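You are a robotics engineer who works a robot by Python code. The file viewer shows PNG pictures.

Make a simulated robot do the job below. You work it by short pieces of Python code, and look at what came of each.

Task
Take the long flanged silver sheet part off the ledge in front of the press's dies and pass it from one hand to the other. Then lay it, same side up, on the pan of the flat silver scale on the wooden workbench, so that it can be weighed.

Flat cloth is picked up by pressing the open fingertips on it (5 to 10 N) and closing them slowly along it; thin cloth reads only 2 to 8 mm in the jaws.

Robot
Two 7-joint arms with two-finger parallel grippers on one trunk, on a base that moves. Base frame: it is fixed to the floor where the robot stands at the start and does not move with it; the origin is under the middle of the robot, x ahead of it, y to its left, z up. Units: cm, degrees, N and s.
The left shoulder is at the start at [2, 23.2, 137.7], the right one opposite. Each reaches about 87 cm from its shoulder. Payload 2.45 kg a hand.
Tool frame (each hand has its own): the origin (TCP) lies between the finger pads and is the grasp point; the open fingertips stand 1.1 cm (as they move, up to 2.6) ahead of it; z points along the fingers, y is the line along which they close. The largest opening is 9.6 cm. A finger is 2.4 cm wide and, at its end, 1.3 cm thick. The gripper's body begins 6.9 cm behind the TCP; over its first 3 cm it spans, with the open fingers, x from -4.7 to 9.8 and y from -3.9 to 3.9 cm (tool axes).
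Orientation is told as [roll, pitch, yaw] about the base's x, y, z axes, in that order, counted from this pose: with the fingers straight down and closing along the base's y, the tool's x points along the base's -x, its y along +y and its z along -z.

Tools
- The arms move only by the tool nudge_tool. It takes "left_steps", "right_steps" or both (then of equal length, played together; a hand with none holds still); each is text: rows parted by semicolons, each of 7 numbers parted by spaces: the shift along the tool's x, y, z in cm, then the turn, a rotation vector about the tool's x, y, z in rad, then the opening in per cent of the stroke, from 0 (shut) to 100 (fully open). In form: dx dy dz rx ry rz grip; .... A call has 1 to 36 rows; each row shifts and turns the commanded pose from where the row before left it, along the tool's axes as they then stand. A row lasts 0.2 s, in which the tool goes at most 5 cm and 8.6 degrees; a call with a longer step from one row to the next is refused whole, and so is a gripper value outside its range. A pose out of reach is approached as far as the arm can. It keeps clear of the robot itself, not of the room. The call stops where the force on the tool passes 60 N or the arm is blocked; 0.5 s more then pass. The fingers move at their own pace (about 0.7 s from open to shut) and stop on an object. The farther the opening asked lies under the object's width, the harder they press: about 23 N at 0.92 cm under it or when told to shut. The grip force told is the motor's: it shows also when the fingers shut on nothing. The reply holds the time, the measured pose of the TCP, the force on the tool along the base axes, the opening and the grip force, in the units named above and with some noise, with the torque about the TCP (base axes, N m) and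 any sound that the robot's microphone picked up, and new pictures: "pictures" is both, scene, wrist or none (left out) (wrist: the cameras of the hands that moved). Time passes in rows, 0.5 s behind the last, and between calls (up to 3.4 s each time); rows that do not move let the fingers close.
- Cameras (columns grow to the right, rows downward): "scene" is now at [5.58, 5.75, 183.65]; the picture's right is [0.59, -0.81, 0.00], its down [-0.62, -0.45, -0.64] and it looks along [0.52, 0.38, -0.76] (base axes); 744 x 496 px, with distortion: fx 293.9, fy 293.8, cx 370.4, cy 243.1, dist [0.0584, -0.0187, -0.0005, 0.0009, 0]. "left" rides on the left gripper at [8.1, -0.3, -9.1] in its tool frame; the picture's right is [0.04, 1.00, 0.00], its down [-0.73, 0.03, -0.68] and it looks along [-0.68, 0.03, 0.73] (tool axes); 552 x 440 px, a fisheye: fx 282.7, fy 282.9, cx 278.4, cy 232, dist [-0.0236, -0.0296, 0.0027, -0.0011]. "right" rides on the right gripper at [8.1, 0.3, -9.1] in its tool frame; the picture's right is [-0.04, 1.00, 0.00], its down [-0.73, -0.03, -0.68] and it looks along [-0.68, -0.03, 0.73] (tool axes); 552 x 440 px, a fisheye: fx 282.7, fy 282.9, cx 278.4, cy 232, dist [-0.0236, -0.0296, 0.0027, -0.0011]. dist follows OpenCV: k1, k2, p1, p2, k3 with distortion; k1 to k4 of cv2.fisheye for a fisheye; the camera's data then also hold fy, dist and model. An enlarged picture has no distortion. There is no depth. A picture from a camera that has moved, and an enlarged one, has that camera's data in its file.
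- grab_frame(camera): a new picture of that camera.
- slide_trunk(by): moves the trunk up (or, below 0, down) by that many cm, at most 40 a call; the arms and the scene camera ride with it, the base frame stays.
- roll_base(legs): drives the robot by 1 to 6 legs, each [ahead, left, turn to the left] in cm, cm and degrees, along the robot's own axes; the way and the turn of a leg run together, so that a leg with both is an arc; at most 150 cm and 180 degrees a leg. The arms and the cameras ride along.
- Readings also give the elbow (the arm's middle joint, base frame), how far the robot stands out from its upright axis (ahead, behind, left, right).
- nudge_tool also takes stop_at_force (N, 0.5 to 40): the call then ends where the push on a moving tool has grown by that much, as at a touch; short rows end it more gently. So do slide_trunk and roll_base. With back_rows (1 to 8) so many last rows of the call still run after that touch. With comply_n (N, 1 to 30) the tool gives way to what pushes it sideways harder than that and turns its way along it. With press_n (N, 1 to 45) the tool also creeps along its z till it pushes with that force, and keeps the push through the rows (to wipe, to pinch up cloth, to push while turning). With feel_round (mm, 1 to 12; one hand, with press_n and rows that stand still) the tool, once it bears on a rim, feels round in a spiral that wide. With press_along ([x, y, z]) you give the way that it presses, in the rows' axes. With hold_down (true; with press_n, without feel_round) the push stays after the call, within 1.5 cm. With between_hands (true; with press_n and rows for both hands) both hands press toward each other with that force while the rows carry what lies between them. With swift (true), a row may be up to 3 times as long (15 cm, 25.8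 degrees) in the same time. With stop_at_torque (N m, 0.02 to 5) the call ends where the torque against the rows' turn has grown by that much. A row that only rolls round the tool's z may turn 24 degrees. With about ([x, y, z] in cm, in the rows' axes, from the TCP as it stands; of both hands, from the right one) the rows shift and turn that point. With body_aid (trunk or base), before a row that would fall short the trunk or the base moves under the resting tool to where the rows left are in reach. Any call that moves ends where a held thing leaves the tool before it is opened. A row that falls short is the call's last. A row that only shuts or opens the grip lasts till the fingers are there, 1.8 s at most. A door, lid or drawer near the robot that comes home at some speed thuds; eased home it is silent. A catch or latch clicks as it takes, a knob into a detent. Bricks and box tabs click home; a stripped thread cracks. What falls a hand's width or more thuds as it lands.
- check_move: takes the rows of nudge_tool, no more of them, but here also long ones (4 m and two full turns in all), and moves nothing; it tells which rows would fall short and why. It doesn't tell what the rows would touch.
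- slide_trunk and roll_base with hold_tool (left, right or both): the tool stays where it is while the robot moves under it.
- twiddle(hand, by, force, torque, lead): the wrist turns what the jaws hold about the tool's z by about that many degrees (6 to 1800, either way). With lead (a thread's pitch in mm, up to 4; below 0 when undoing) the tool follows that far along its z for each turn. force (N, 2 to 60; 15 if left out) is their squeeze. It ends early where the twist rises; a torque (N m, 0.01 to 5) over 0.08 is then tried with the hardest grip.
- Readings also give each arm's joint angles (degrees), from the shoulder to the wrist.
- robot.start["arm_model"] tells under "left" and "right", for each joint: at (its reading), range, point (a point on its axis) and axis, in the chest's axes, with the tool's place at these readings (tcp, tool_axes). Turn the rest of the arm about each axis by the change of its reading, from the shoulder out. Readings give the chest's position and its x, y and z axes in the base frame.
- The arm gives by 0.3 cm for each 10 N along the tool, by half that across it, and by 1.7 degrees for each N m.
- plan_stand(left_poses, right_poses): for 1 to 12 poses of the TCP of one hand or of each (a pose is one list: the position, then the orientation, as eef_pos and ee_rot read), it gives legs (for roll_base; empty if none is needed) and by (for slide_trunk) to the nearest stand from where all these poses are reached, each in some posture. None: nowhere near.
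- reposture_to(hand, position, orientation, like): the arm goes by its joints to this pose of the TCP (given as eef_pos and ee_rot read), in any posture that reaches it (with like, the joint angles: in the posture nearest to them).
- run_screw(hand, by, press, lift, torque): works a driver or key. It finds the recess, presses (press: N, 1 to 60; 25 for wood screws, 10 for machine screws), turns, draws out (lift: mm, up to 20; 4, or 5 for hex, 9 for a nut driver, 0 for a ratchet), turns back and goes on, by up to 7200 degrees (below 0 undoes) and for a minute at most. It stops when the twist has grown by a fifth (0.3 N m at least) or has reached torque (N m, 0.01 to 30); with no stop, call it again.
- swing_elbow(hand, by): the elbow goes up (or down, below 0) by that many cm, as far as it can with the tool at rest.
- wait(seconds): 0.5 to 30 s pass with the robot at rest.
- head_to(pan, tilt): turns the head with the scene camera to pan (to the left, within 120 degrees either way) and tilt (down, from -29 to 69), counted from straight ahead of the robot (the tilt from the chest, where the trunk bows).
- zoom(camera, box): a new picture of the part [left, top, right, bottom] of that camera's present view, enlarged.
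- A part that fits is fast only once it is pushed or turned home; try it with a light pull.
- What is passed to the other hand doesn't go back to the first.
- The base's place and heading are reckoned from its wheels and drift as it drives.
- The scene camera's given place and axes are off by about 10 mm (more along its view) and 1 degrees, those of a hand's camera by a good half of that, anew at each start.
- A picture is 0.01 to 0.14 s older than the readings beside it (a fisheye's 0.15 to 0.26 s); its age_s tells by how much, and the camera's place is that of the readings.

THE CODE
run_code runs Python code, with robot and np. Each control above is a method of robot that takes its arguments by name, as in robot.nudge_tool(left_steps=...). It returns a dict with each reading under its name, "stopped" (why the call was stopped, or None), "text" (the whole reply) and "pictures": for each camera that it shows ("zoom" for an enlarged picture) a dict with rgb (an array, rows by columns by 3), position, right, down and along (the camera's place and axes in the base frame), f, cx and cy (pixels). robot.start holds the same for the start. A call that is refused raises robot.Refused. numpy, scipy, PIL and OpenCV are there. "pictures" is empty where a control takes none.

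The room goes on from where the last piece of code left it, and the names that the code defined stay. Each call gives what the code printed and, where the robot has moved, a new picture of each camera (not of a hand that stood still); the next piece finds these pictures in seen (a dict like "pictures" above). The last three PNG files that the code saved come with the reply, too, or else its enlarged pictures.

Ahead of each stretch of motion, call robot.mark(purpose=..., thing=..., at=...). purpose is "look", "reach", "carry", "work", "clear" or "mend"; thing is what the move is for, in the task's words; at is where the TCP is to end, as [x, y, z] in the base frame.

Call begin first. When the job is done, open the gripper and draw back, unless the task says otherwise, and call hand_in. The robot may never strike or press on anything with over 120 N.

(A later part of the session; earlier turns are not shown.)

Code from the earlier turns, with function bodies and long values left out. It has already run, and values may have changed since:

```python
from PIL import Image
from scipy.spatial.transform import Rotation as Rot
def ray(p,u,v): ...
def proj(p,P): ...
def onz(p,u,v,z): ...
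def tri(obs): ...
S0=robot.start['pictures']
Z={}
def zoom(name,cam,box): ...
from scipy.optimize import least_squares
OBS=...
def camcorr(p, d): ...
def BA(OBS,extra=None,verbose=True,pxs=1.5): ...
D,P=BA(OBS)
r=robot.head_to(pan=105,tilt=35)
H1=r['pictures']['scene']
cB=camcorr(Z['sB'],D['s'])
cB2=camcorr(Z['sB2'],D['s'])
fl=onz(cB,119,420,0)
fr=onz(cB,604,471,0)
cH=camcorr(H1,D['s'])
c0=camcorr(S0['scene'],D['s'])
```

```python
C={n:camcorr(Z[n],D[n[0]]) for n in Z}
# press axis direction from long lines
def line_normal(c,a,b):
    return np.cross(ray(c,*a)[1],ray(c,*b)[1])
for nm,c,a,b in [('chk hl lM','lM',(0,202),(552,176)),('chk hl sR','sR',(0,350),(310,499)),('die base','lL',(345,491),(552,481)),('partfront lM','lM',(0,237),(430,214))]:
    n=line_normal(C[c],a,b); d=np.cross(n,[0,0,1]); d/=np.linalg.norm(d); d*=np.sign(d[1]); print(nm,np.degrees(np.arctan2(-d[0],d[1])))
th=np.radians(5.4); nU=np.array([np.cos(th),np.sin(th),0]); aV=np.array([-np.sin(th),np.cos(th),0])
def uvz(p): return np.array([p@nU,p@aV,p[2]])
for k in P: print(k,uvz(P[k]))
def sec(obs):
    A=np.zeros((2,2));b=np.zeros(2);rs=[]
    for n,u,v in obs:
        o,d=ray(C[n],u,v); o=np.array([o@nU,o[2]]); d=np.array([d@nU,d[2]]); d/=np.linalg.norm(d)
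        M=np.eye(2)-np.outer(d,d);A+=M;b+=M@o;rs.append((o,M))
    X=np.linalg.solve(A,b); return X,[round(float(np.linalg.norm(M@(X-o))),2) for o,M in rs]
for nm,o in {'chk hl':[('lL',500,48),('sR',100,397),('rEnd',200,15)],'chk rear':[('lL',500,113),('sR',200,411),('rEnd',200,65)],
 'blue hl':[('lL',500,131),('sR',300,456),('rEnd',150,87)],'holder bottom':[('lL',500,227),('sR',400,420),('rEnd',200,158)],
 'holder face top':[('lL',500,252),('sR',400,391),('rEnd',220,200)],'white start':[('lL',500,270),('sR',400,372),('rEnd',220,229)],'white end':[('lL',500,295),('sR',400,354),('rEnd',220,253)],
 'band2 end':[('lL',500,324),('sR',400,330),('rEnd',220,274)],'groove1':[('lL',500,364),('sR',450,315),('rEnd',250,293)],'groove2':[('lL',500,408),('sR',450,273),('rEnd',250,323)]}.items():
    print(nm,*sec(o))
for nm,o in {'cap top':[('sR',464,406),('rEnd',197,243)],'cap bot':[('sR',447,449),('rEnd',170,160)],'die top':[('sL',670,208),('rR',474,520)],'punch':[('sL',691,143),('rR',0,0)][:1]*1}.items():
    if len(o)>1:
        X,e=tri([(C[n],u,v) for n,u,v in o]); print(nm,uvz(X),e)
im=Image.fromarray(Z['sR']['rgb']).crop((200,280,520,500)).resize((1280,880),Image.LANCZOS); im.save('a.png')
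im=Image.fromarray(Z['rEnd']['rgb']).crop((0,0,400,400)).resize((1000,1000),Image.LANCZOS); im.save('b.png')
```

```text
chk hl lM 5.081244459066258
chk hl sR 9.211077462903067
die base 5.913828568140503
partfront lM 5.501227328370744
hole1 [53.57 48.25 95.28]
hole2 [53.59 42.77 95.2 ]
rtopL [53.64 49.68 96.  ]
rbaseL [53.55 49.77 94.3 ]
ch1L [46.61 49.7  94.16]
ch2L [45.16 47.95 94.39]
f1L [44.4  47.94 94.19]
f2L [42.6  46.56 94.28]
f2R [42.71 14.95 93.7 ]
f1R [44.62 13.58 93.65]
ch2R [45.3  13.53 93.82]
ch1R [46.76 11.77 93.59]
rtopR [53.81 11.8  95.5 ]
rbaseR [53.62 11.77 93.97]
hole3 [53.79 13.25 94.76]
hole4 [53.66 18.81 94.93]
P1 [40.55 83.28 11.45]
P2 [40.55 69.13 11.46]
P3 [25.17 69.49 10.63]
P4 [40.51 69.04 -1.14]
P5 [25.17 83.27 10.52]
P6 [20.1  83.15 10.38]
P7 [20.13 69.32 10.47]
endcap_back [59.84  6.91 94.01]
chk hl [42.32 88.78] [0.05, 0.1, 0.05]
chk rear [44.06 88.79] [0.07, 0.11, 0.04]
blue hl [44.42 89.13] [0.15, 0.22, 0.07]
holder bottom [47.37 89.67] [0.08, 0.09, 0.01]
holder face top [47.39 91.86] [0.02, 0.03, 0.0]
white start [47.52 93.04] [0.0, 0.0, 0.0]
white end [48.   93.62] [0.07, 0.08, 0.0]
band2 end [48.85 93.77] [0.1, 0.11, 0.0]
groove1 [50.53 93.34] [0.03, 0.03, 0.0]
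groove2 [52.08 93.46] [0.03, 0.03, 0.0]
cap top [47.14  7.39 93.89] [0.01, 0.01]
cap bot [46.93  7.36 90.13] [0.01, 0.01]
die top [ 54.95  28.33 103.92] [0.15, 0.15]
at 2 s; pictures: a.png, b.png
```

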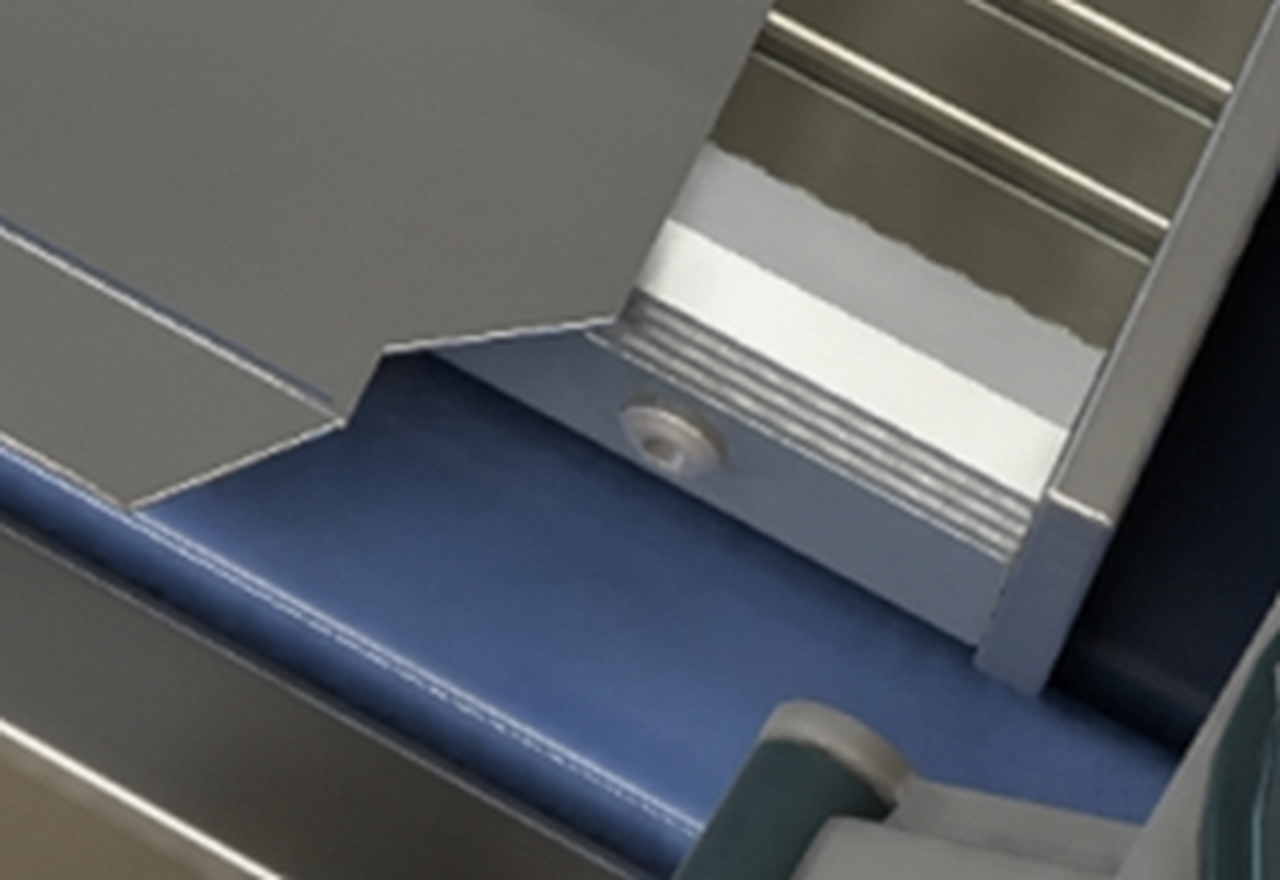

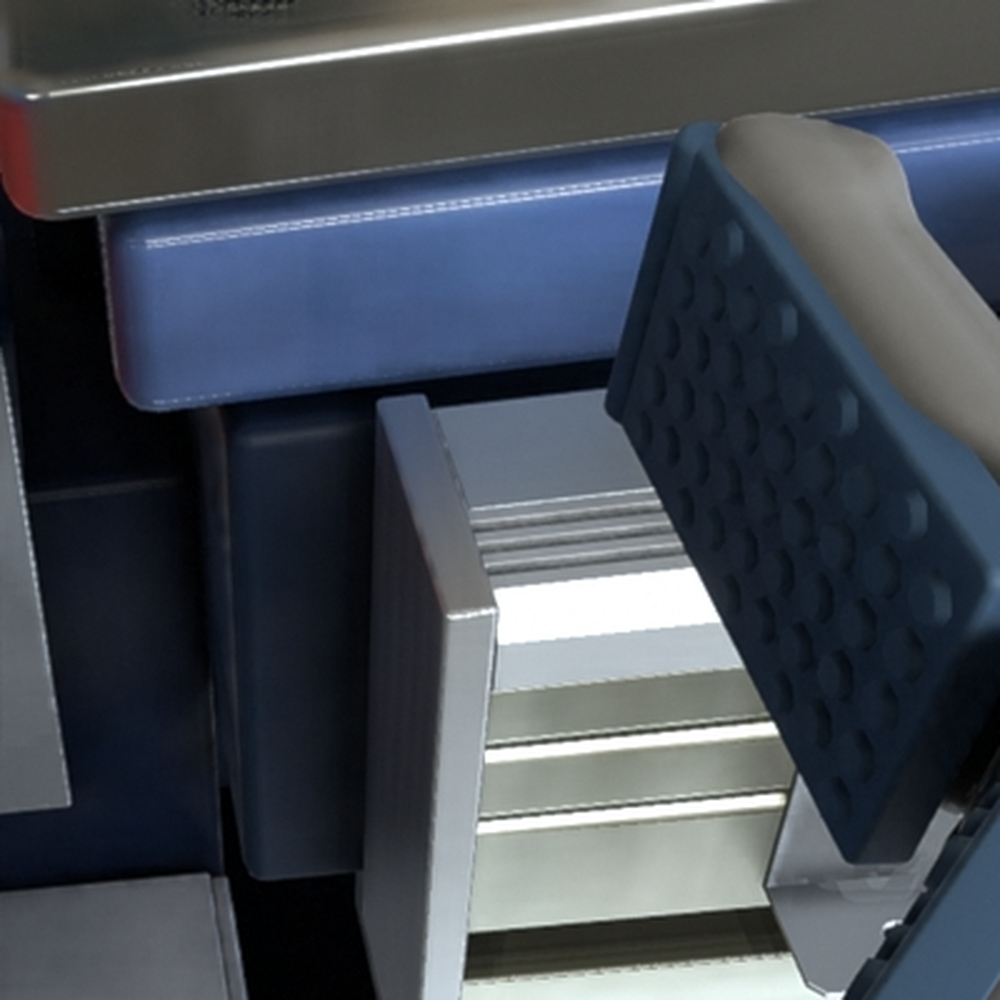

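```python
R0=np.diag([-1.,1.,-1.])
def Rof(e): return Rot.from_euler('xyz',e,degrees=True).as_matrix()@R0
def eof(R): return Rot.from_matrix(R@R0.T).as_euler('xyz',degrees=True)
def pose(r,h): return np.array(r[h+'_eef_pos'],float),Rof(r[h+'_ee_rot'])
last=r
# finger geometry from the hand cameras, on the plane x=1.2 of the tool
def intool(c,u,v,pR,xpl):
    p,R=pR; o,d=ray(c,u,v); o=R.T@(o-p); d=R.T@d
    return o+d*(xpl-o[0])/d[0]
for h,pts in (('left',[(115,271),(460,285),(203,388),(397,384),(185,196),(400,205),(164,305),(413,316)]),('right',[(111,262),(460,248),(187,360),(388,352),(174,188),(391,179),(163,294),(420,291)])):
    print(h)
    for q in pts: print(q,intool(S0[h],*q,pose(robot.start,h),1.2), intool(camcorr(S0[h],D[h[0]]),*q,pose(robot.start,h),1.2))
print('wall',onz(cH,0,388,0),onz(cH,222,206,0),onz(cH,300,213,0))
print('floor cover',[onz(cH,*q,0) for q in [(0,495),(200,495),(400,495)]])
print('door L top',tri([(cH,497,147),(c0,0,70)]))
for z in (0,10,20,30): print(z,'doorR',onz(c0,445,474,z),onz(camcorr(S0['right'],D['r']),205,40,z),'doorL',onz(c0,201,311,z),onz(camcorr(S0['left'],D['l']),481,54,z))
print('doorR',tri([(c0,445,474),(camcorr(S0['right'],D['r']),205,40),(camcorr(S0['left'],D['l']),117,53)]))
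print('doorL',tri([(c0,201,311),(camcorr(S0['left'],D['l']),481,54)]))
AM=robot.start['arm_model']
def fk(h,q):
    m=AM[h]; T=np.eye(4); pts=[]
    for i in range(7):
        a=np.array(m['axis'][i]); a=a/np.linalg.norm(a); p=np.array(m['point'][i])
        pts.append(T[:3,:3]@p+T[:3,3])
        Ri=Rot.from_rotvec(a*np.radians(q[i]-m['at'][i])).as_matrix()
        Ti=np.eye(4);Ti[:3,:3]=Ri;Ti[:3,3]=p-Ri@p; T=T@Ti
    return T[:3,:3]@np.array(m['tcp'])+T[:3,3], T[:3,:3]@np.array(m['tool_axes']).T, np.array(pts)
def chest(r): return np.array(r['chest position']),np.array(r['chest axes']).T
def ik(h,p,R,q0,r,w=0.01):
    cp,cR=chest(r); pc=cR.T@(p-cp); Rc=cR.T@R
    lo,hi=np.array(AM[h]['range']).T
    def f(q):
        a,b,_=fk(h,q)
        return np.concatenate([a-pc,Rot.from_matrix(b@Rc.T).as_rotvec()*30,w*(q-q0)])
    s=least_squares(f,np.clip(q0,lo+1e-3,hi-1e-3),bounds=(lo,hi))
    return s.x,np.linalg.norm(s.fun[:6]),fk(h,s.x)[2]@cR.T+cp
for h in ('left','right'):
    a,b,pts=fk(h,last[h+'_joint angles']); cp,cR=chest(last); print(cR@a+cp,eof(cR@b),(pts@cR.T+cp)[3])
```

```text
left
(115, 271) [ 1.2  -5.68 -3.83] [ 1.2  -6.05 -3.33]
(460, 285) [ 1.2   6.53 -4.16] [ 1.2   6.44 -3.63]
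(203, 388) [ 1.2  -1.9  -7.33] [ 1.2  -2.21 -6.89]
(397, 384) [ 1.2   3.04 -7.33] [ 1.2   2.83 -6.89]
(185, 196) [ 1.2  -4.11  0.52] [ 1.2  -4.46  1.13]
(400, 205) [1.2  5.41 0.43] [1.2  5.32 1.12]
(164, 305) [ 1.2  -3.45 -4.95] [ 1.2  -3.78 -4.46]
(413, 316) [ 1.2   4.06 -5.22] [ 1.2   3.89 -4.73]
right
(111, 262) [ 1.2  -6.45 -2.8 ] [ 1.2  -5.98 -2.97]
(460, 248) [ 1.2   6.89 -2.59] [ 1.2   6.61 -2.97]
(187, 360) [ 1.2  -2.49 -6.28] [ 1.2  -2.24 -6.33]
(388, 352) [ 1.2   2.84 -6.19] [ 1.2   2.78 -6.31]
(174, 188) [ 1.2  -5.06  1.91] [ 1.2  -4.62  1.51]
(391, 179) [1.2  5.33 2.11] [1.2  5.22 1.49]
(163, 294) [ 1.2  -3.72 -4.12] [ 1.2  -3.39 -4.27]
(420, 291) [ 1.2   4.38 -4.3 ] [ 1.2   4.25 -4.55]
wall [-254.31   56.74    0.  ] [-281.46  306.67    0.  ] [-174.54  317.26    0.  ]
floor cover [array([-190.06,   16.71,    0.  ]), array([-96.29,  40.95,   0.  ]), array([-1.09, 64.63,  0.  ])]
door L top (array([ 32.76, 247.68, 122.58]), [0.44, 0.44])
0 doorR [ 37.17 -20.17   0.  ] [ 32.56 -20.86   0.  ] doorL [ 20.28 152.71   0.  ] [ 15.35 153.82   0.  ]
10 doorR [ 35.41 -18.75  10.  ] [ 32.35 -18.44  10.  ] doorL [ 19.43 144.81  10.  ] [ 16.41 145.63  10.  ]
20 doorR [ 33.65 -17.32  20.  ] [ 32.14 -16.02  20.  ] doorL [ 18.58 136.9   20.  ] [ 17.46 137.43  20.  ]
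30 doorR [ 31.89 -15.89  30.  ] [ 31.94 -13.6   30.  ] doorL [ 17.73 128.99  30.  ] [ 18.52 129.23  30.  ]
doorR (array([ 32.79, -16.9 ,  17.97]), [1.38, 0.71, 0.67])
doorL (array([ 18.09, 132.3 ,  26.04]), [0.14, 0.14])
[ 36.64  49.94 118.79] [ 0.09 -0.    0.07] [  5.73  57.35 140.98]
[ 37.68   4.76 100.15] [ 0.14 -0.17 -0.02] [ 21.6  -20.39 109.56]
at 2 s; pictures: none, as the robot has not moved
```

```python
def W(u,v,z): return u*nU+v*aV+np.array([0,0,z])
Zup=np.array([0,0,1.])
def Rzy(z,y):
    z=np.array(z,float);z/=np.linalg.norm(z);y=np.array(y,float);y-=z*(y@z);y/=np.linalg.norm(y)
    return np.array([np.cross(y,z),y,z]).T
def rows_from(p0,R0_,poses,grips):
    out=[];p,R=np.array(p0,float),R0_
    for (p1,R1),g in zip(poses,grips):
        d=R.T@(p1-p); w=Rot.from_matrix(R.T@R1).as_rotvec()
        out.append(' '.join(f'{x:.3f}' for x in d)+' '+' '.join(f'{x:.5f}' for x in w)+f' {g:.1f}')
        p,R=p1,R1
    return '; '.join(out)
def slerp(Ra,Rb,s): return Ra@Rot.from_rotvec(s*Rot.from_matrix(Ra.T@Rb).as_rotvec()).as_matrix()
def ease(n,a=0.25):
    t=(np.arange(n)+.5)/n; v=np.minimum(1,np.minimum(t,1-t)/a); return np.cumsum(v)/v.sum()
def bez(ctrl,s):
    c=[np.array(x,float) for x in ctrl]
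    while len(c)>1: c=[(1-s)*a+s*b for a,b in zip(c,c[1:])]
    return c[0]
pL,RL=pose(last,'left')
for sg in (1,-1):
    Rg=Rzy(nU,sg*Zup); print('option',sg,eof(Rg),np.degrees(Rot.from_matrix(RL.T@Rg).magnitude()))
    q=np.array(last['left_joint angles']); n=20
    poses=[(bez([pL,W(34,38,110),W(36,30.75,94.5)],s),slerp(RL,Rg,s)) for s in ease(n)]+[(W(44.3,30.75,94),Rg)]
    for i,(p,R) in enumerate(poses):
        q,e,pts=ik('left',p,R,q,last)
        if i%3==0 or i>=n-1: print(i,p,q.round(0),round(e,2),'elbow',pts[3],'wrist',pts[5])
    print(robot.check_move(left_steps=rows_from(pL,RL,poses,[35]*len(poses)))['text'])
```

```text
option 1 [ 90.    0.  -84.6] 117.05000658216007
0 [ 36.91  50.11 118.34] [-14.  96.  12. 108.  94. -85.  19.] 0.0 elbow [  5.86  57.32 141.17] wrist [ 36.76  49.97 139.  ]
3 [ 35.67  48.29 116.57] [-15.  82.  19. 120.  75. -94.  19.] 0.01 elbow [  3.65  57.37 133.09] wrist [ 33.03  45.74 136.9 ]
6 [ 33.81  44.91 112.75] [-28.  70.  23. 138.  45. -91.  16.] 0.01 elbow [ -0.65  55.93 127.  ] wrist [ 25.91  38.81 130.84]
9 [ 32.62  41.57 108.24] [-38.  64.   8. 144.   5. -78.  15.] 0.58 elbow [ -4.64  54.31 124.23] wrist [ 19.83  34.1  121.8 ]
12 [ 32.19  38.41 103.17] [-40.  55. -10. 137. -38. -62.  17.] 0.01 elbow [ -8.88  50.97 120.25] wrist [ 14.7   31.39 111.64]
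15 [32.48 35.53 97.73] [-35.  48. -23. 118. -78. -52.  32.] 0.01 elbow [ -9.53  47.93 116.51] wrist [ 12.47  31.29 100.63]
18 [32.91 34.1  94.71] [-29.  46. -30. 105. -97. -53.  43.] 0.0 elbow [ -7.78  46.87 114.53] wrist [12.36 31.99 94.88]
19 [32.95 34.   94.5 ] [-28.  46. -31. 104. -98. -53.  44.] 0.0 elbow [ -7.63  46.79 114.38] wrist [12.38 32.05 94.5 ]
20 [41.21 34.78 94.  ] [-16.  42. -31.  97. -95. -45.  43.] 0.0 elbow [ -2.83  45.24 111.56] wrist [20.64 32.83 94.  ]
left hand would fall short: row 9, 10, 11, 12, 13, 14 (row 9: joint 4 at its end (1 is at the shoulder); short by 1.0 cm and 4.0 degrees; another posture of the arm reaches the last pose; with body_aid the robot looks for a place from which the rows are in reach)
option -1 [-90.    0.   95.4] 123.05154023930652
0 [ 36.91  50.11 118.34] [-14.  96.  12. 107.  95. -86.  19.] 0.0 elbow [  5.75  57.36 140.86] wrist [ 36.74  50.31 139.  ]
3 [ 35.67  48.29 116.57] [-16.  75.  26. 114.  84. -95.  25.] 0.01 elbow [  2.36  56.73 129.47] wrist [ 32.72  50.67 136.87]
6 [ 33.81  44.91 112.75] [-25.  51.  39. 124.  75. -88.  32.] 0.0 elbow [ -4.28  51.22 118.5 ] wrist [ 25.09  50.18 130.72]
9 [ 32.62  41.57 108.24] [-30.  28.  41. 130.  68. -72.  32.] 0.0 elbow [-10.83  40.96 111.  ] wrist [ 18.34  47.59 121.89]
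12 [ 32.19  38.41 103.17] [-32.   5.  37. 127.  70. -52.  20.] 0.0 elbow [-14.26  28.04 107.63] wrist [ 13.72  42.75 111.35]
15 [32.48 35.53 97.73] [-29. -14.  36. 115.  92. -40.  -8.] 0.01 elbow [-12.12  16.52 106.95] wrist [ 12.02  36.22 100.46]
18 [32.91 34.1  94.71] [-23. -23.  40. 105. 107. -43. -25.] 0.0 elbow [ -8.62  11.66 107.  ] wrist [12.33 32.33 94.86]
19 [32.95 34.   94.5 ] [-23. -23.  40. 104. 109. -42. -27.] 0.0 elbow [ -8.6   11.65 107.  ] wrist [12.38 32.06 94.49]
20 [41.21 34.78 94.  ] [-13. -18.  37.  97. 104. -36. -25.] 0.0 elbow [ -2.96  14.38 104.75] wrist [20.64 32.84 93.99]
every row is in reach
at 2 s; pictures: scene
```

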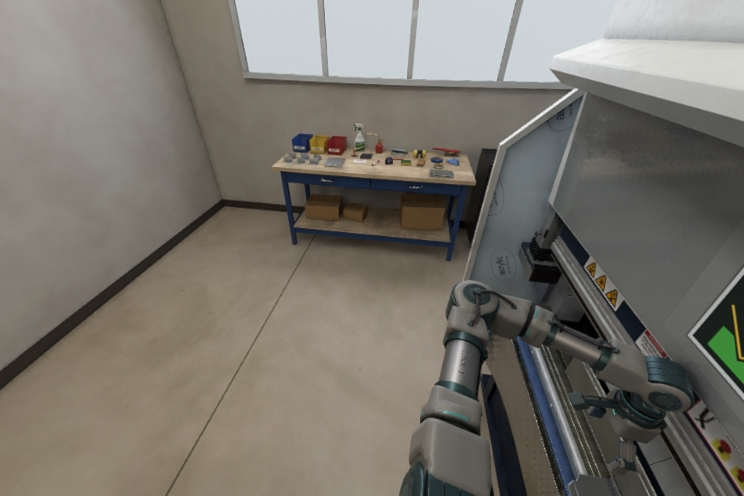

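```python
def steps_ok(p0,R0_,poses):
    p,R=p0,R0_;m=[0,0]
    for p1,R1 in poses:
        m[0]=max(m[0],np.linalg.norm(p1-p));m[1]=max(m[1],np.degrees(Rot.from_matrix(R.T@R1).magnitude()));p,R=p1,R1
    return np.round(m,2)
Rg=Rzy(nU,Zup)
for ctrl in ([pL,W(40,48,103),W(38,42,95),W(37,30.75,94.2)],[pL,W(39,44,102),W(38,35,96),W(37,30.75,94.2)]):
    n=20
    poses=[(bez(ctrl,s),slerp(RL,Rg,s)) for s in ease(n)]
    print(steps_ok(pL,RL,poses))
    q=np.array(last['left_joint angles'])
    for i,(p,R) in enumerate(poses):
        q,e,pts=ik('left',p,R,q,last)
        if i%2==1: print(i,uvz(p),q.round(0),round(e,2),'elbow',pts[3],'wrist',pts[5],'cam',uvz(p+R@[9.8,0,-8]))
    print(robot.check_move(left_steps=rows_from(pL,RL,poses+[(W(41,30.75,94),Rg),(W(44.3,30.75,94),Rg),(W(44.3,30.75,96),Rg),(W(33,30.75,98),Rg)],[35]*(n+4)))['text'])
```

```text
[2.53 7.8 ]
1 [ 41.44  46.63 117.23] [-13.  94.  11. 109.  90. -86.  18.] 0.01 elbow [  5.43  57.49 139.64] wrist [ 36.24  49.68 137.87] cam [ 31.45  47.61 124.93]
3 [ 41.05  46.74 113.76] [-17.  82.  17. 115.  73. -89.  16.] 0.01 elbow [  3.48  57.37 133.01] wrist [ 33.83  47.84 134.09] cam [ 30.44  48.   120.53]
5 [ 40.42  46.36 108.85] [-28.  73.  20. 124.  52. -82.  12.] 0.01 elbow [  0.1   56.32 128.1 ] wrist [ 29.81  44.89 127.94] cam [ 29.08  48.34 114.1 ]
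7 [ 39.74  45.24 104.45] [-35.  66.  15. 128.  28. -72.  11.] 0.01 elbow [ -3.18  54.98 125.2 ] wrist [ 25.58  41.9  121.32] cam [ 28.03  48.3  108.15]
9 [ 39.07  43.41 100.83] [-37.  59.   5. 129.   1. -62.  11.] 0.01 elbow [ -6.3   52.73 121.81] wrist [ 21.61  39.17 114.73] cam [ 27.43  47.79 103.14]
11 [38.43 40.9  98.  ] [-38.  49.  -2. 124. -26. -51.  12.] 0.01 elbow [ -9.45  49.23 118.09] wrist [ 18.2   36.82 108.36] cam [27.28 46.76 99.17]
13 [37.85 37.74 95.94] [-38.  40.  -7. 117. -55. -40.  20.] 0.01 elbow [-11.85  45.18 114.93] wrist [ 15.56  34.85 102.48] cam [27.57 45.12 96.33]
15 [37.35 34.17 94.7 ] [-35.  39. -14. 110. -86. -40.  37.] 0.01 elbow [-11.35  44.07 113.62] wrist [13.96 33.3  97.61] cam [28.22 42.92 94.72]
17 [37.08 31.64 94.28] [ -32.   39.  -21.  105. -100.  -44.   44.] 0.0 elbow [ -9.99  44.19 113.02] wrist [13.45 32.43 94.98] cam [28.79 41.19 94.26]
19 [37.   30.75 94.2 ] [ -30.   39.  -22.  103. -104.  -46.   46.] 0.0 elbow [ -9.51  44.17 112.78] wrist [13.37 32.15 94.2 ] cam [29.   40.55 94.2 ]
every row is in reach
[2.7 7.8]
1 [ 41.36  46.31 117.16] [-14.  94.  11. 110.  90. -85.  19.] 0.01 elbow [  5.48  57.48 139.79] wrist [ 36.19  49.35 137.8 ] cam [ 31.37  47.29 124.86]
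3 [ 40.79  45.51 113.54] [-17.  83.  15. 117.  74. -87.  19.] 0.01 elbow [  3.77  57.45 133.75] wrist [ 33.69  46.59 133.87] cam [ 30.18  46.77 120.3 ]
5 [ 40.    43.84 108.56] [-25.  76.  14. 127.  51. -81.  19.] 0.01 elbow [  1.34  56.77 129.65] wrist [ 29.64  42.34 127.65] cam [ 28.67  45.82 113.81]
7 [ 39.3   41.69 104.26] [-28.  71.   3. 132.  25. -75.  21.] 0.01 elbow [ -0.55  55.81 126.62] wrist [ 25.47  38.32 121.14] cam [ 27.59  44.75 107.96]
9 [ 38.7   39.28 100.83] [-28.  63.  -9. 132.  -3. -70.  20.] 0.01 elbow [ -2.96  53.75 122.36] wrist [ 21.63  35.03 114.73] cam [ 27.05  43.67 103.14]
11 [38.18 36.79 98.18] [-29.  56. -18. 127. -29. -62.  21.] 0.01 elbow [ -5.36  51.25 118.93] wrist [ 18.33  32.7  108.54] cam [27.03 42.65 99.36]
13 [37.72 34.36 96.23] [-30.  51. -24. 120. -55. -56.  26.] 0.01 elbow [ -6.85  49.09 116.62] wrist [ 15.76  31.48 102.77] cam [27.45 41.73 96.61]
15 [37.32 32.26 94.93] [-27.  49. -30. 111. -78. -54.  36.] 0.01 elbow [ -6.73  47.97 115.26] wrist [14.11 31.39 97.83] cam [28.19 41.01 94.94]
17 [37.08 31.1  94.35] [-25.  48. -34. 105. -91. -55.  42.] 0.0 elbow [ -6.02  47.64 114.65] wrist [13.5  31.89 95.05] cam [28.79 40.65 94.33]
19 [37.   30.75 94.2 ] [-24.  48. -35. 103. -95. -56.  43.] 0.0 elbow [ -5.72  47.56 114.47] wrist [13.37 32.15 94.2 ] cam [29.   40.55 94.2 ]
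every row is in reach
at 2 s; pictures: scene
```

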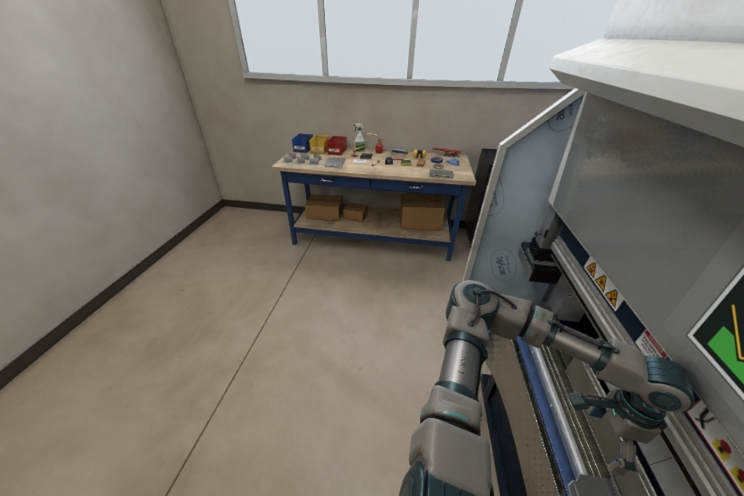

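```python
robot.mark(purpose='look', thing='floor behind the robot, on the way to the workbench', at=[36.98,50.23,118.45])
r=robot.head_to(pan=120,tilt=58); H2=r['pictures']['scene']; Image.fromarray(H2['rgb']).save('behind.png')
c=camcorr(H2,D['s']); print([onz(c,*q,0) for q in [(0,250),(0,495),(200,495),(370,495)]])
robot.mark(purpose='look', thing='long flanged silver sheet part', at=[36.98,50.23,118.45])
last=robot.head_to(pan=30,tilt=60); H3=last['pictures']['scene']
```

```text
[array([-278.67,  -22.64,    0.  ]), array([-141.19,  -95.84,   -0.  ]), array([-61.39, -50.31,   0.  ]), array([  7.74, -11.82,   0.  ])]
at 5 s; pictures: scene, behind.png
```

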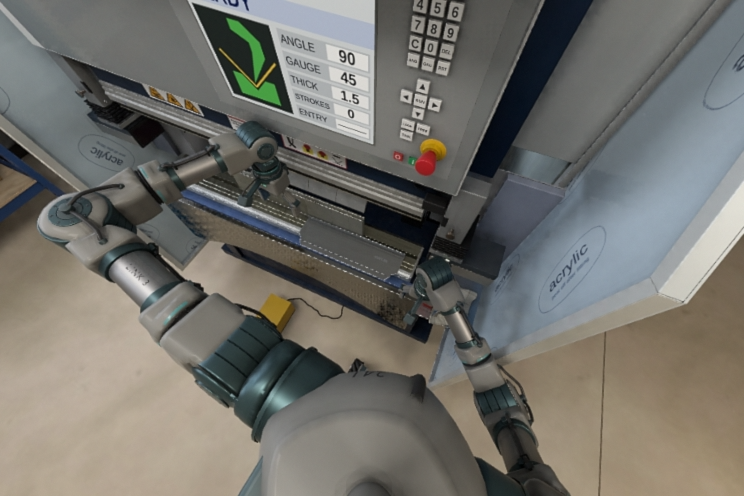

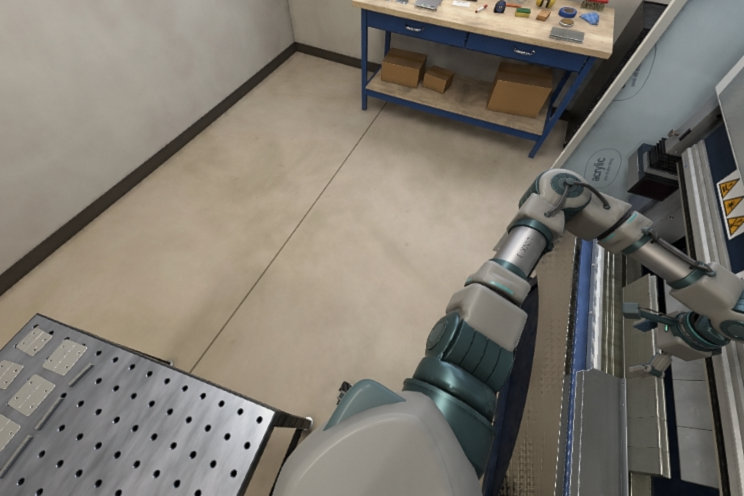

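```python
c=camcorr(H2,D['s'])
print('foot',onz(c,308,422,0),onz(c,168,364,0))
for z in (75,80,85,90,95): print(z,[onz(c,*q,z) for q in [(276,411),(38,313),(240,495)]])
Image.fromarray(H2['rgb']).crop((0,280,400,496)).resize((1200,648),Image.LANCZOS).save('a.png')
zoom('s3','scene',[285,195,425,295])
```

```text
foot [-34.83  -3.01   0.  ] [-120.97  -18.7     0.  ]
75 [array([-33.68,  -1.66,  75.  ]), array([-128.27,  -18.7 ,   75.  ]), array([-29.31, -21.88,  75.  ])]
80 [array([-32.42,  -1.29,  80.  ]), array([-122.67,  -17.54,   80.  ]), array([-28.25, -20.57,  80.  ])]
85 [array([-31.15,  -0.91,  85.  ]), array([-117.07,  -16.38,   85.  ]), array([-27.19, -19.27,  85.  ])]
90 [array([-29.89,  -0.53,  90.  ]), array([-111.47,  -15.22,   90.  ]), array([-26.12, -17.97,  90.  ])]
95 [array([-28.63,  -0.15,  95.  ]), array([-105.87,  -14.06,   95.  ]), array([-25.06, -16.66,  95.  ])]
at 5 s; pictures: a.png
```

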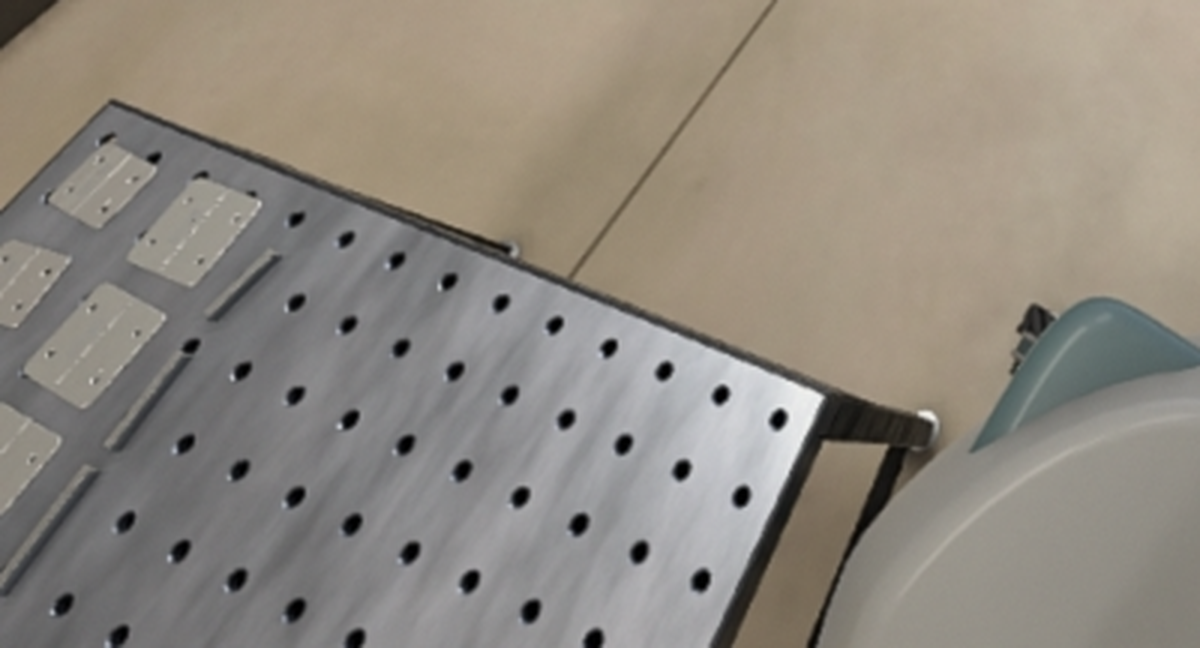

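```python
zoom('lBase','left',[40,0,260,100]); Z['lBase']['pose']=pose(last,'left')
pL,RL=pose(last,'left')
n=20; ss=ease(n)
ctrl=[pL,W(39,44,102),W(38,35,96),W(37.5,30.75,94.1)]
poses=[(bez(ctrl,s),slerp(RL,Rg,s)) for s in ss]
grips=[100-(100-32)*min(1,s*1.3) for s in ss]
robot.mark(purpose='reach', thing='long flanged silver sheet part', at=W(44.3,30.75,94).round(1).tolist())
def show(r,keys=('left','right')):
    print('t',r['t'],'stopped',r['stopped'])
    for h in keys:
        print(h,r[h+'_eef_pos'],r[h+'_ee_rot'],'F',r[h+'_ft_force'],'T',r[h+'_ft_torque'],'w',r[h+'_gripper_width'],r[h+'_gripper_force'],'q',r[h+'_joint angles'],'elb',r[h+'_elbow'])
    print('base',r['robot x, y, heading'],'out',r['stands out'],'chest',r['chest position'])
    extra=[l for l in r['text'].split('\n') if not any(l.startswith(k) for k in ('t:','left_','right_','trunk travel','robot x','stands out','chest','head pan'))]
    print(extra)
last=robot.nudge_tool(left_steps=rows_from(pL,RL,poses,grips),pictures='none'); show(last); print(uvz(pose(last,'left')[0]))
```

```text
t 10.1 stopped None
left [34.37, 34.15, 94.45] [90.0, 0.1, -84.5] F [-0.1, 0.2, -0.5] T [-0.03, -0.02, 0.01] w 3.1 0.2 q [-26.0, 45.8, -31.5, 103.9, -96.9, -52.9, 42.6] elb [-6.64, 46.69, 114.27]
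right [37.99, 5.08, 100.02] [-0.1, 0.1, 0.0] F [0.6, -0.1, 0.1] T [0.02, -0.01, -0.03] w 9.6 0.1 q [32.0, -0.8, -52.1, 96.5, 27.0, -115.3, 60.0] elb [21.91, -20.49, 109.44]
base [-0.02, 0.17, 0.0] out [43.2, 28.9, 55.3, 29.7] chest [0.25, 0.29, 137.61]
["left joints allow a turn about the tool's z of: [250.0, -130.0]"]
[37.43 30.76 94.45]
at 10 s; pictures: scene, left, 033_zoom.png
```

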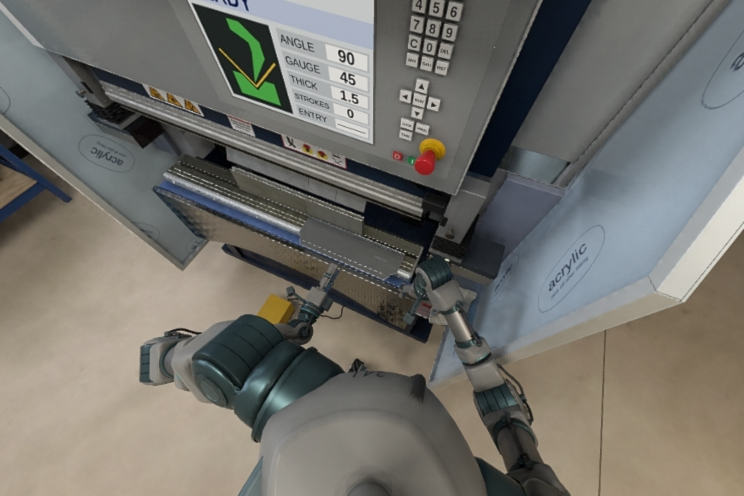

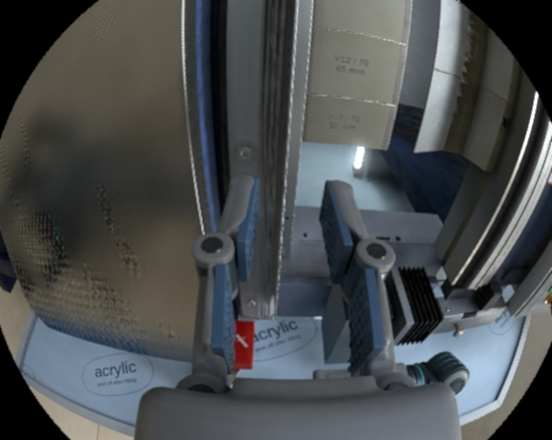

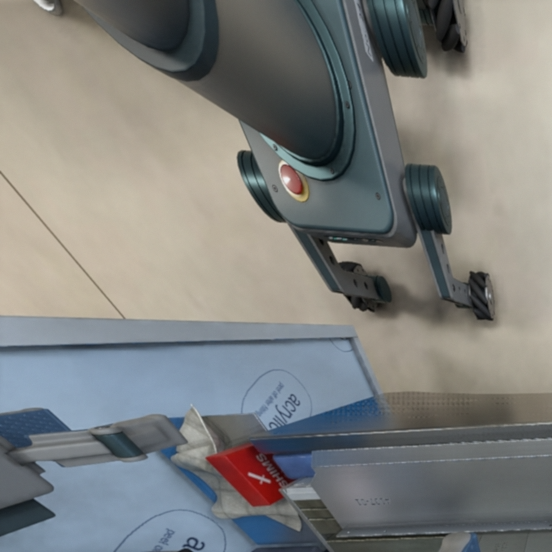

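```python
zoom('lE','left',[215,130,395,330]); zoom('lE2','left',[240,250,330,340]); zoom('s4','scene',[280,200,420,340])
c=camcorr(Z['lE'],D['l']); c2=camcorr(Z['lE2'],D['l'])
for k in ('f2R','f1R','ch1R','rtopR','rbaseR','hole4'): print(k,proj(c,P[k]),proj(c2,P[k]))
pL,RL=pose(last,'left')
for t in ([1.2,1.55,2.6],[1.2,-1.55,2.6],[1.2,3.0,-1.7],[1.2,-3,-1.7],[0,0,0]): print(t,proj(c,pL+RL@t))
print(c['position'],Z['lE']['position'])
```

```text
f2R [169.24 499.59] [169.46 399.49]
f1R [168.76 475.21] [168.35 343.28]
ch1R [168.01 455.67] [166.63 298.26]
rtopR [207.78 342.27] [258.31  36.85]
rbaseR [178.9  344.43] [191.74  41.83]
hole4 [203.81 241.12] [ 249.15 -196.29]
[1.2, 1.55, 2.6] [302.43 158.12]
[1.2, -1.55, 2.6] [138.38 151.71]
[1.2, 3.0, -1.7] [436.08 324.34]
[1.2, -3, -1.7] [ 17.29 311.27]
[0, 0, 0] [219.97 296.24]
[24.96 41.54 93.67] [24.6  41.39 94.  ]
at 10 s; pictures: 036_zoom.png, 037_zoom.png, 038_zoom.png
```

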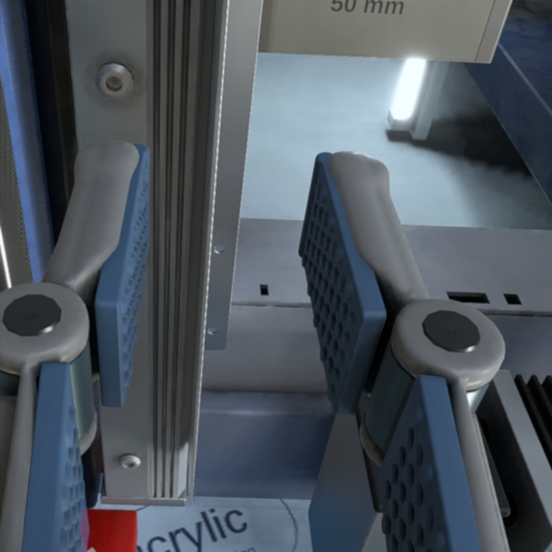

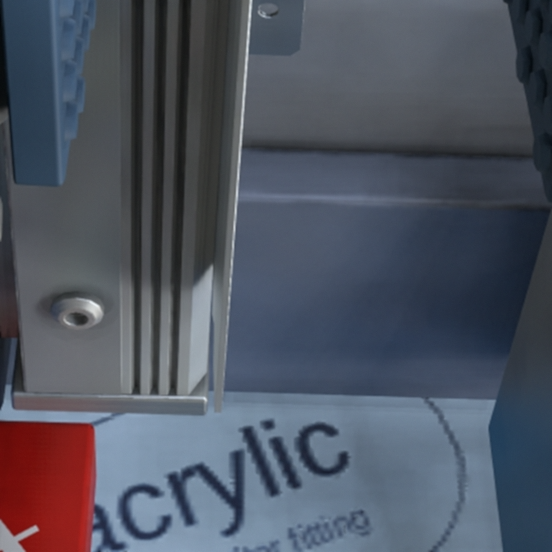

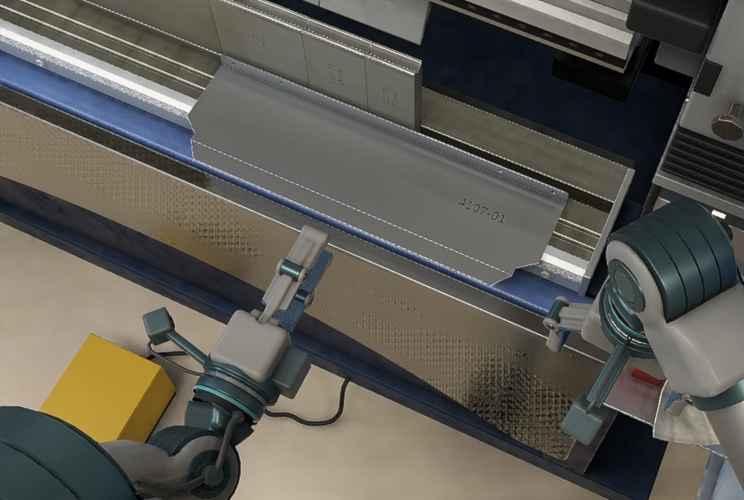

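```python
OBS['hole4']+=[('lE',218,251)]; OBS['hole3']+=[('lE',212,331),('lE2',267,11)]; OBS['f2R']+=[('lE2',220,412)]
OBS['rtopR']+=[('lE2',300,53)]
OBS['captop']=[('sR',464,406),('rEnd',197,243),('lE2',206,397)]
OBS['capbot']=[('sR',447,449),('rEnd',170,160),('lE2',14,393)]
OBS['bolt']=[('sR',366,392),('lE2',76,317),('lE',128,463)]
OBS['dietop']=[('sL',670,208),('rR',474,520),('lE',477,63),('s4',418,68)]
for k,q in {'f2L':(193,160),'f2R':(492,284),'ch1R':(541,264),'ch1L':(188,116),'rtopR':(567,198),'rtopL':(222,55)}.items(): OBS[k]+=[('s4',*q)]
Z['l0']=S0['left'];Z['r0']=S0['right']
FING=[('l0',pose(robot.start,'left'),(115,271),(460,285),'open'),('r0',pose(robot.start,'right'),(111,262),(460,248),'open'),('lE',pose(last,'left'),(29,314),(451,331),'mid')]
def extra(P,D):
    r=[]; zs=np.array([P[k][2] for k in ('f2L','f2R','f1L','f1R','ch1L','ch1R','ch2L','ch2R')]); r+=list((zs-zs.mean())/0.1)
    o=[]
    for n,pR,a,b,st in FING:
        c=camcorr(Z[n],D[n[0]]); A=intool(c,*a,pR,1.35);B=intool(c,*b,pR,1.35)
        r+=[(A[1]+B[1])/0.08,(A[2]-B[2])/0.08]; o.append(((B[1]-A[1])/2,(A[2]+B[2])/2))
    r+=[(o[0][0]-o[1][0])/0.05,(o[0][1]-o[1][1])/0.08,(o[0][0]-o[2][0]-(9.6-3.1)/2)/0.06]
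    extra.o=o
    return r
D,P=BA(OBS,extra,verbose=False); print(D,extra.o)
for k in P:
    if k[0]!='P': print(k,uvz(P[k]),[np.round(proj(camcorr(Z[n],D[n[0]]),P[k])-[u,v],0).tolist() for n,u,v in OBS[k]])
c=camcorr(Z['lE'],D['l'])
for t in ([1.2,1.55,2.6],[1.2,-1.55,2.6],[0,0,0]): print(t,proj(c,pL+RL@t))
print(intool(c,320,154,(pL,RL),1.2),intool(c,149,147,(pL,RL),1.2),intool(c,362,313,(pL,RL),1.2),intool(c,115,305,(pL,RL),1.2))
c=camcorr(Z['lBase'],D['l'])
print('wheels',[onz(c,*q,5) for q in [(482,272),(482,320),(495,297),(362,310),(345,290),(450,50)]],'foot',onz(c,50,8,1))
```

```text
{'s': array([-0.69, -0.53, -1.23,  0.64,  1.04, -0.8 ]), 'l': array([-0.51, -0.3 , -0.13,  0.48,  0.18, -0.76]), 'r': array([-0.32,  0.62, -0.26,  0.17,  0.62,  0.37])} [(np.float64(6.286363729989887), np.float64(-3.6818494906249923)), (np.float64(6.280881985936573), np.float64(-3.6462714341570437)), (np.float64(3.0288781462352627), np.float64(-1.971677048520828))]
hole1 [53.25 47.91 95.46] [[0.0, -0.0], [-0.0, 0.0], [0.0, -0.0]]
hole2 [53.27 42.44 95.47] [[-0.0, 1.0], [-0.0, 1.0], [1.0, -0.0]]
rtopL [53.32 49.34 96.13] [[0.0, -0.0], [-0.0, -1.0], [-0.0, -1.0]]
rbaseL [53.22 49.42 94.47] [[1.0, -2.0], [-0.0, -2.0]]
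ch1L [46.29 49.31 94.35] [[-1.0, 0.0], [-0.0, 0.0], [0.0, 0.0]]
ch2L [44.93 47.58 94.4 ] [[0.0, 1.0], [1.0, 0.0]]
f1L [44.11 47.54 94.36] [[-0.0, 0.0], [-0.0, 0.0]]
f2L [42.33 46.16 94.39] [[-1.0, 1.0], [0.0, 0.0], [1.0, -1.0]]
f2R [42.55 14.73 94.36] [[-2.0, 1.0], [1.0, 0.0], [0.0, 3.0], [-0.0, 2.0], [-1.0, 1.0], [-1.0, 1.0]]
f1R [44.43 13.35 94.32] [[-1.0, 1.0], [-1.0, 1.0], [-0.0, -0.0], [0.0, 1.0]]
ch2R [45.15 13.29 94.43] [[0.0, 0.0], [1.0, -0.0]]
ch1R [46.57 11.56 94.31] [[0.0, 0.0], [-1.0, 0.0], [-1.0, -1.0]]
rtopR [53.52 11.68 96.21] [[-1.0, 0.0], [-1.0, 0.0], [-0.0, 0.0], [1.0, -5.0]]
rbaseR [53.4  11.61 94.64] [[2.0, -0.0], [-0.0, 1.0], [2.0, -1.0]]
hole3 [53.53 13.06 95.38] [[1.0, 0.0], [-1.0, -2.0], [-0.0, -0.0], [0.0, -1.0]]
hole4 [53.38 18.64 95.57] [[-2.0, -1.0], [-1.0, -1.0], [-2.0, -1.0], [-1.0, 0.0], [6.0, -1.0]]
endcap_back [59.56  6.83 94.74] [[0.0, 0.0], [0.0, -0.0]]
captop [47.21  7.24 94.33] [[0.0, -2.0], [0.0, -0.0], [-0.0, 1.0]]
capbot [47.19  7.24 90.13] [[-1.0, -2.0], [-2.0, -3.0], [1.0, -0.0]]
bolt [46.9  10.76 91.55] [[0.0, 1.0], [-0.0, -1.0], [1.0, 0.0]]
dietop [ 54.39  27.87 104.74] [[5.0, -1.0], [2.0, -0.0], [-2.0, -1.0], [-0.0, 5.0]]
[1.2, 1.55, 2.6] [312.74 162.26]
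[1.2, -1.55, 2.6] [152.77 154.47]
[0, 0, 0] [231.76 296.06]
[1.2  1.73 2.91] [ 1.2  -1.64  2.86] [ 1.2   1.81 -1.52] [ 1.2  -1.88 -1.57]
wheels [array([16.77, 20.13,  5.  ]), array([27.66, 18.28,  5.  ]), array([22. , 23.4,  5. ]), array([ 27.29, -21.03,   5.  ]), array([ 22.89, -24.31,   5.  ]), array([-16.55,  18.67,   5.  ])] foot [-18.33 -70.07   1.  ]
at 10 s; pictures: none, as the robot has not moved
```

```python
pL,RL=pose(last,'left')
th2=np.radians(5.7); Rg=Rzy([np.cos(th2),np.sin(th2),0],Zup)
tgt=W(43.9,30.5,94.32)
ss=ease(8,0.3)
poses=[(pL+(tgt-pL)*s,slerp(RL,Rg,s)) for s in ss]
robot.mark(purpose='reach', thing='long flanged silver sheet part', at=tgt.round(1).tolist())
last=robot.nudge_tool(left_steps=rows_from(pL,RL,poses,[32]*8),stop_at_force=6,pictures='none'); show(last,('left',)); print(uvz(pose(last,'left')[0]))
zoom('lF','left',[215,130,395,330]); zoom('s5','scene',[290,205,400,300]);
```

```text
t 13.2 stopped None
left [40.8, 34.72, 93.99] [90.0, 0.1, -84.5] F [-0.2, -0.9, 1.6] T [-0.03, 0.01, -0.04] w 3.1 0.1 q [-16.9, 43.0, -31.2, 98.3, -94.0, -46.5, 41.5] elb [-3.16, 45.69, 111.97]
base [-0.02, 0.17, 0.0] out [43.5, 28.9, 53.9, 29.7] chest [0.3, 0.29, 137.61]
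["left joints allow a turn about the tool's z of: [250.0, -130.0]"]
[43.89 30.73 93.99]
at 13 s; pictures: scene, left, 040_zoom.png, 041_zoom.png
```

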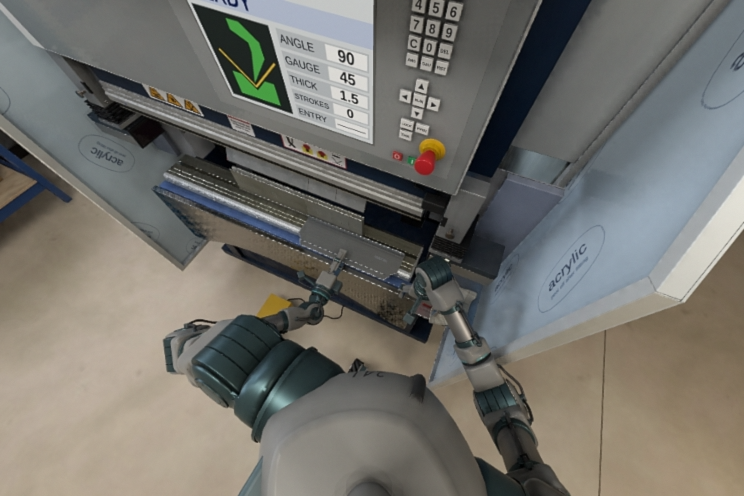

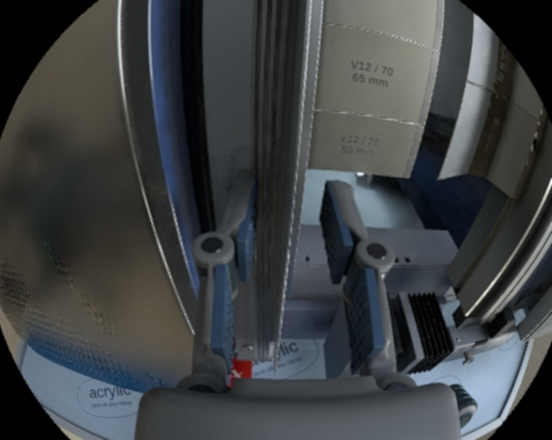

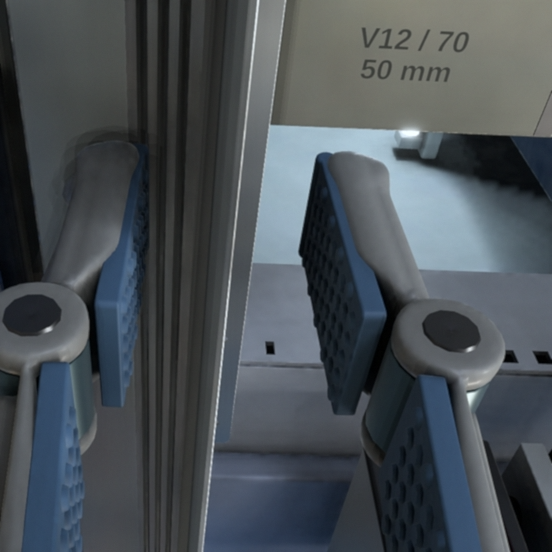

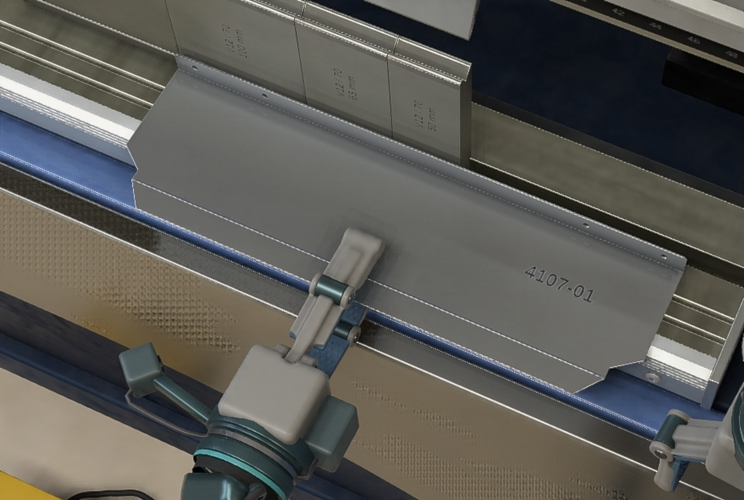

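```python
pL,RL=pose(last,'left'); c=camcorr(Z['lF'],D['l'])
g=Z['lF']['rgb'].astype(float).mean(2)
for row in (20,100,200,300,400,500):
    u0=int(253-row*0.092); seg=g[row-1:row+2,u0-8:u0+9].mean(0); u=u0-8+seg.argmax()
    o,d=ray(c,u,row); o=RL.T@(o-pL); d=RL.T@d
    print(row,u,o+d*(-1.45-o[2])/d[2])
print(o)
```

```text
20 256 [ 5.19  0.15 -1.45]
100 248 [ 4.21  0.16 -1.45]
200 237 [ 2.74  0.16 -1.45]
300 227 [ 0.86  0.17 -1.45]
400 217 [-1.59  0.19 -1.45]
500 207 [-4.96  0.21 -1.45]
[ 8.2  -0.6  -9.13]
at 13 s; pictures: none, as the robot has not moved
```

```python
F0=np.array(robot.grab_frame(camera='left').get('left_ft_force',[0,0,0]))
last=robot.nudge_tool(left_steps='0 0.2 0 0 0 0 16; 0 0 0 0 0 0 0; 0 0 0 0 0 0 0',pictures='none'); show(last,('left',))
if 0.0<=last['left_gripper_width']<0.5 and last['stopped'] is None and np.linalg.norm(last['left_ft_force'])<15:
    robot.mark(purpose='carry', thing='long flanged silver sheet part', at=W(42.9,30.7,96.7).round(1).tolist())
    last=robot.nudge_tool(left_steps='0 0.3 -0.05 0 0 0 0; 0 0.6 -0.15 0 0 0 0; 0 0.8 -0.3 0 0 0 0; 0 0.5 -0.3 0 0 0 0; 0 0.3 -0.2 0 0 0 0; 0 0 0 0 0 0 0; 0 0 0 0 0 0 0; 0 0 0 0 0 0 0',pictures='none'); show(last,('left',))
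zoom('s6','scene',[290,205,410,300]);
```

```text
t 14.7 stopped None
left [40.77, 34.59, 94.32] [89.6, 0.0, -84.6] F [0.2, 0.0, 0.4] T [-0.03, 0.28, 0.05] w 0.12 18.9 q [-17.4, 43.3, -30.7, 99.5, -92.6, -45.9, 40.1] elb [-3.03, 45.61, 112.0]
base [-0.02, 0.17, 0.0] out [43.4, 28.9, 54.2, 29.6] chest [0.31, 0.4, 137.61]
["left joints allow a turn about the tool's z of: [250.0, -130.0]"]
t 16.4 stopped None
left [39.6, 34.44, 96.98] [90.1, 0.0, -84.5] F [0.1, -0.6, -5.0] T [-0.04, 0.24, 0.0] w 0.12 19.0 q [-21.0, 45.6, -28.5, 105.8, -89.8, -46.7, 36.5] elb [-4.58, 46.79, 113.48]
base [-0.02, 0.17, 0.0] out [43.2, 28.9, 55.3, 29.6] chest [0.29, 0.41, 137.61]
["left joints allow a turn about the tool's z of: [210.0, -130.0]"]
at 16 s; pictures: scene, left, 046_zoom.png
```

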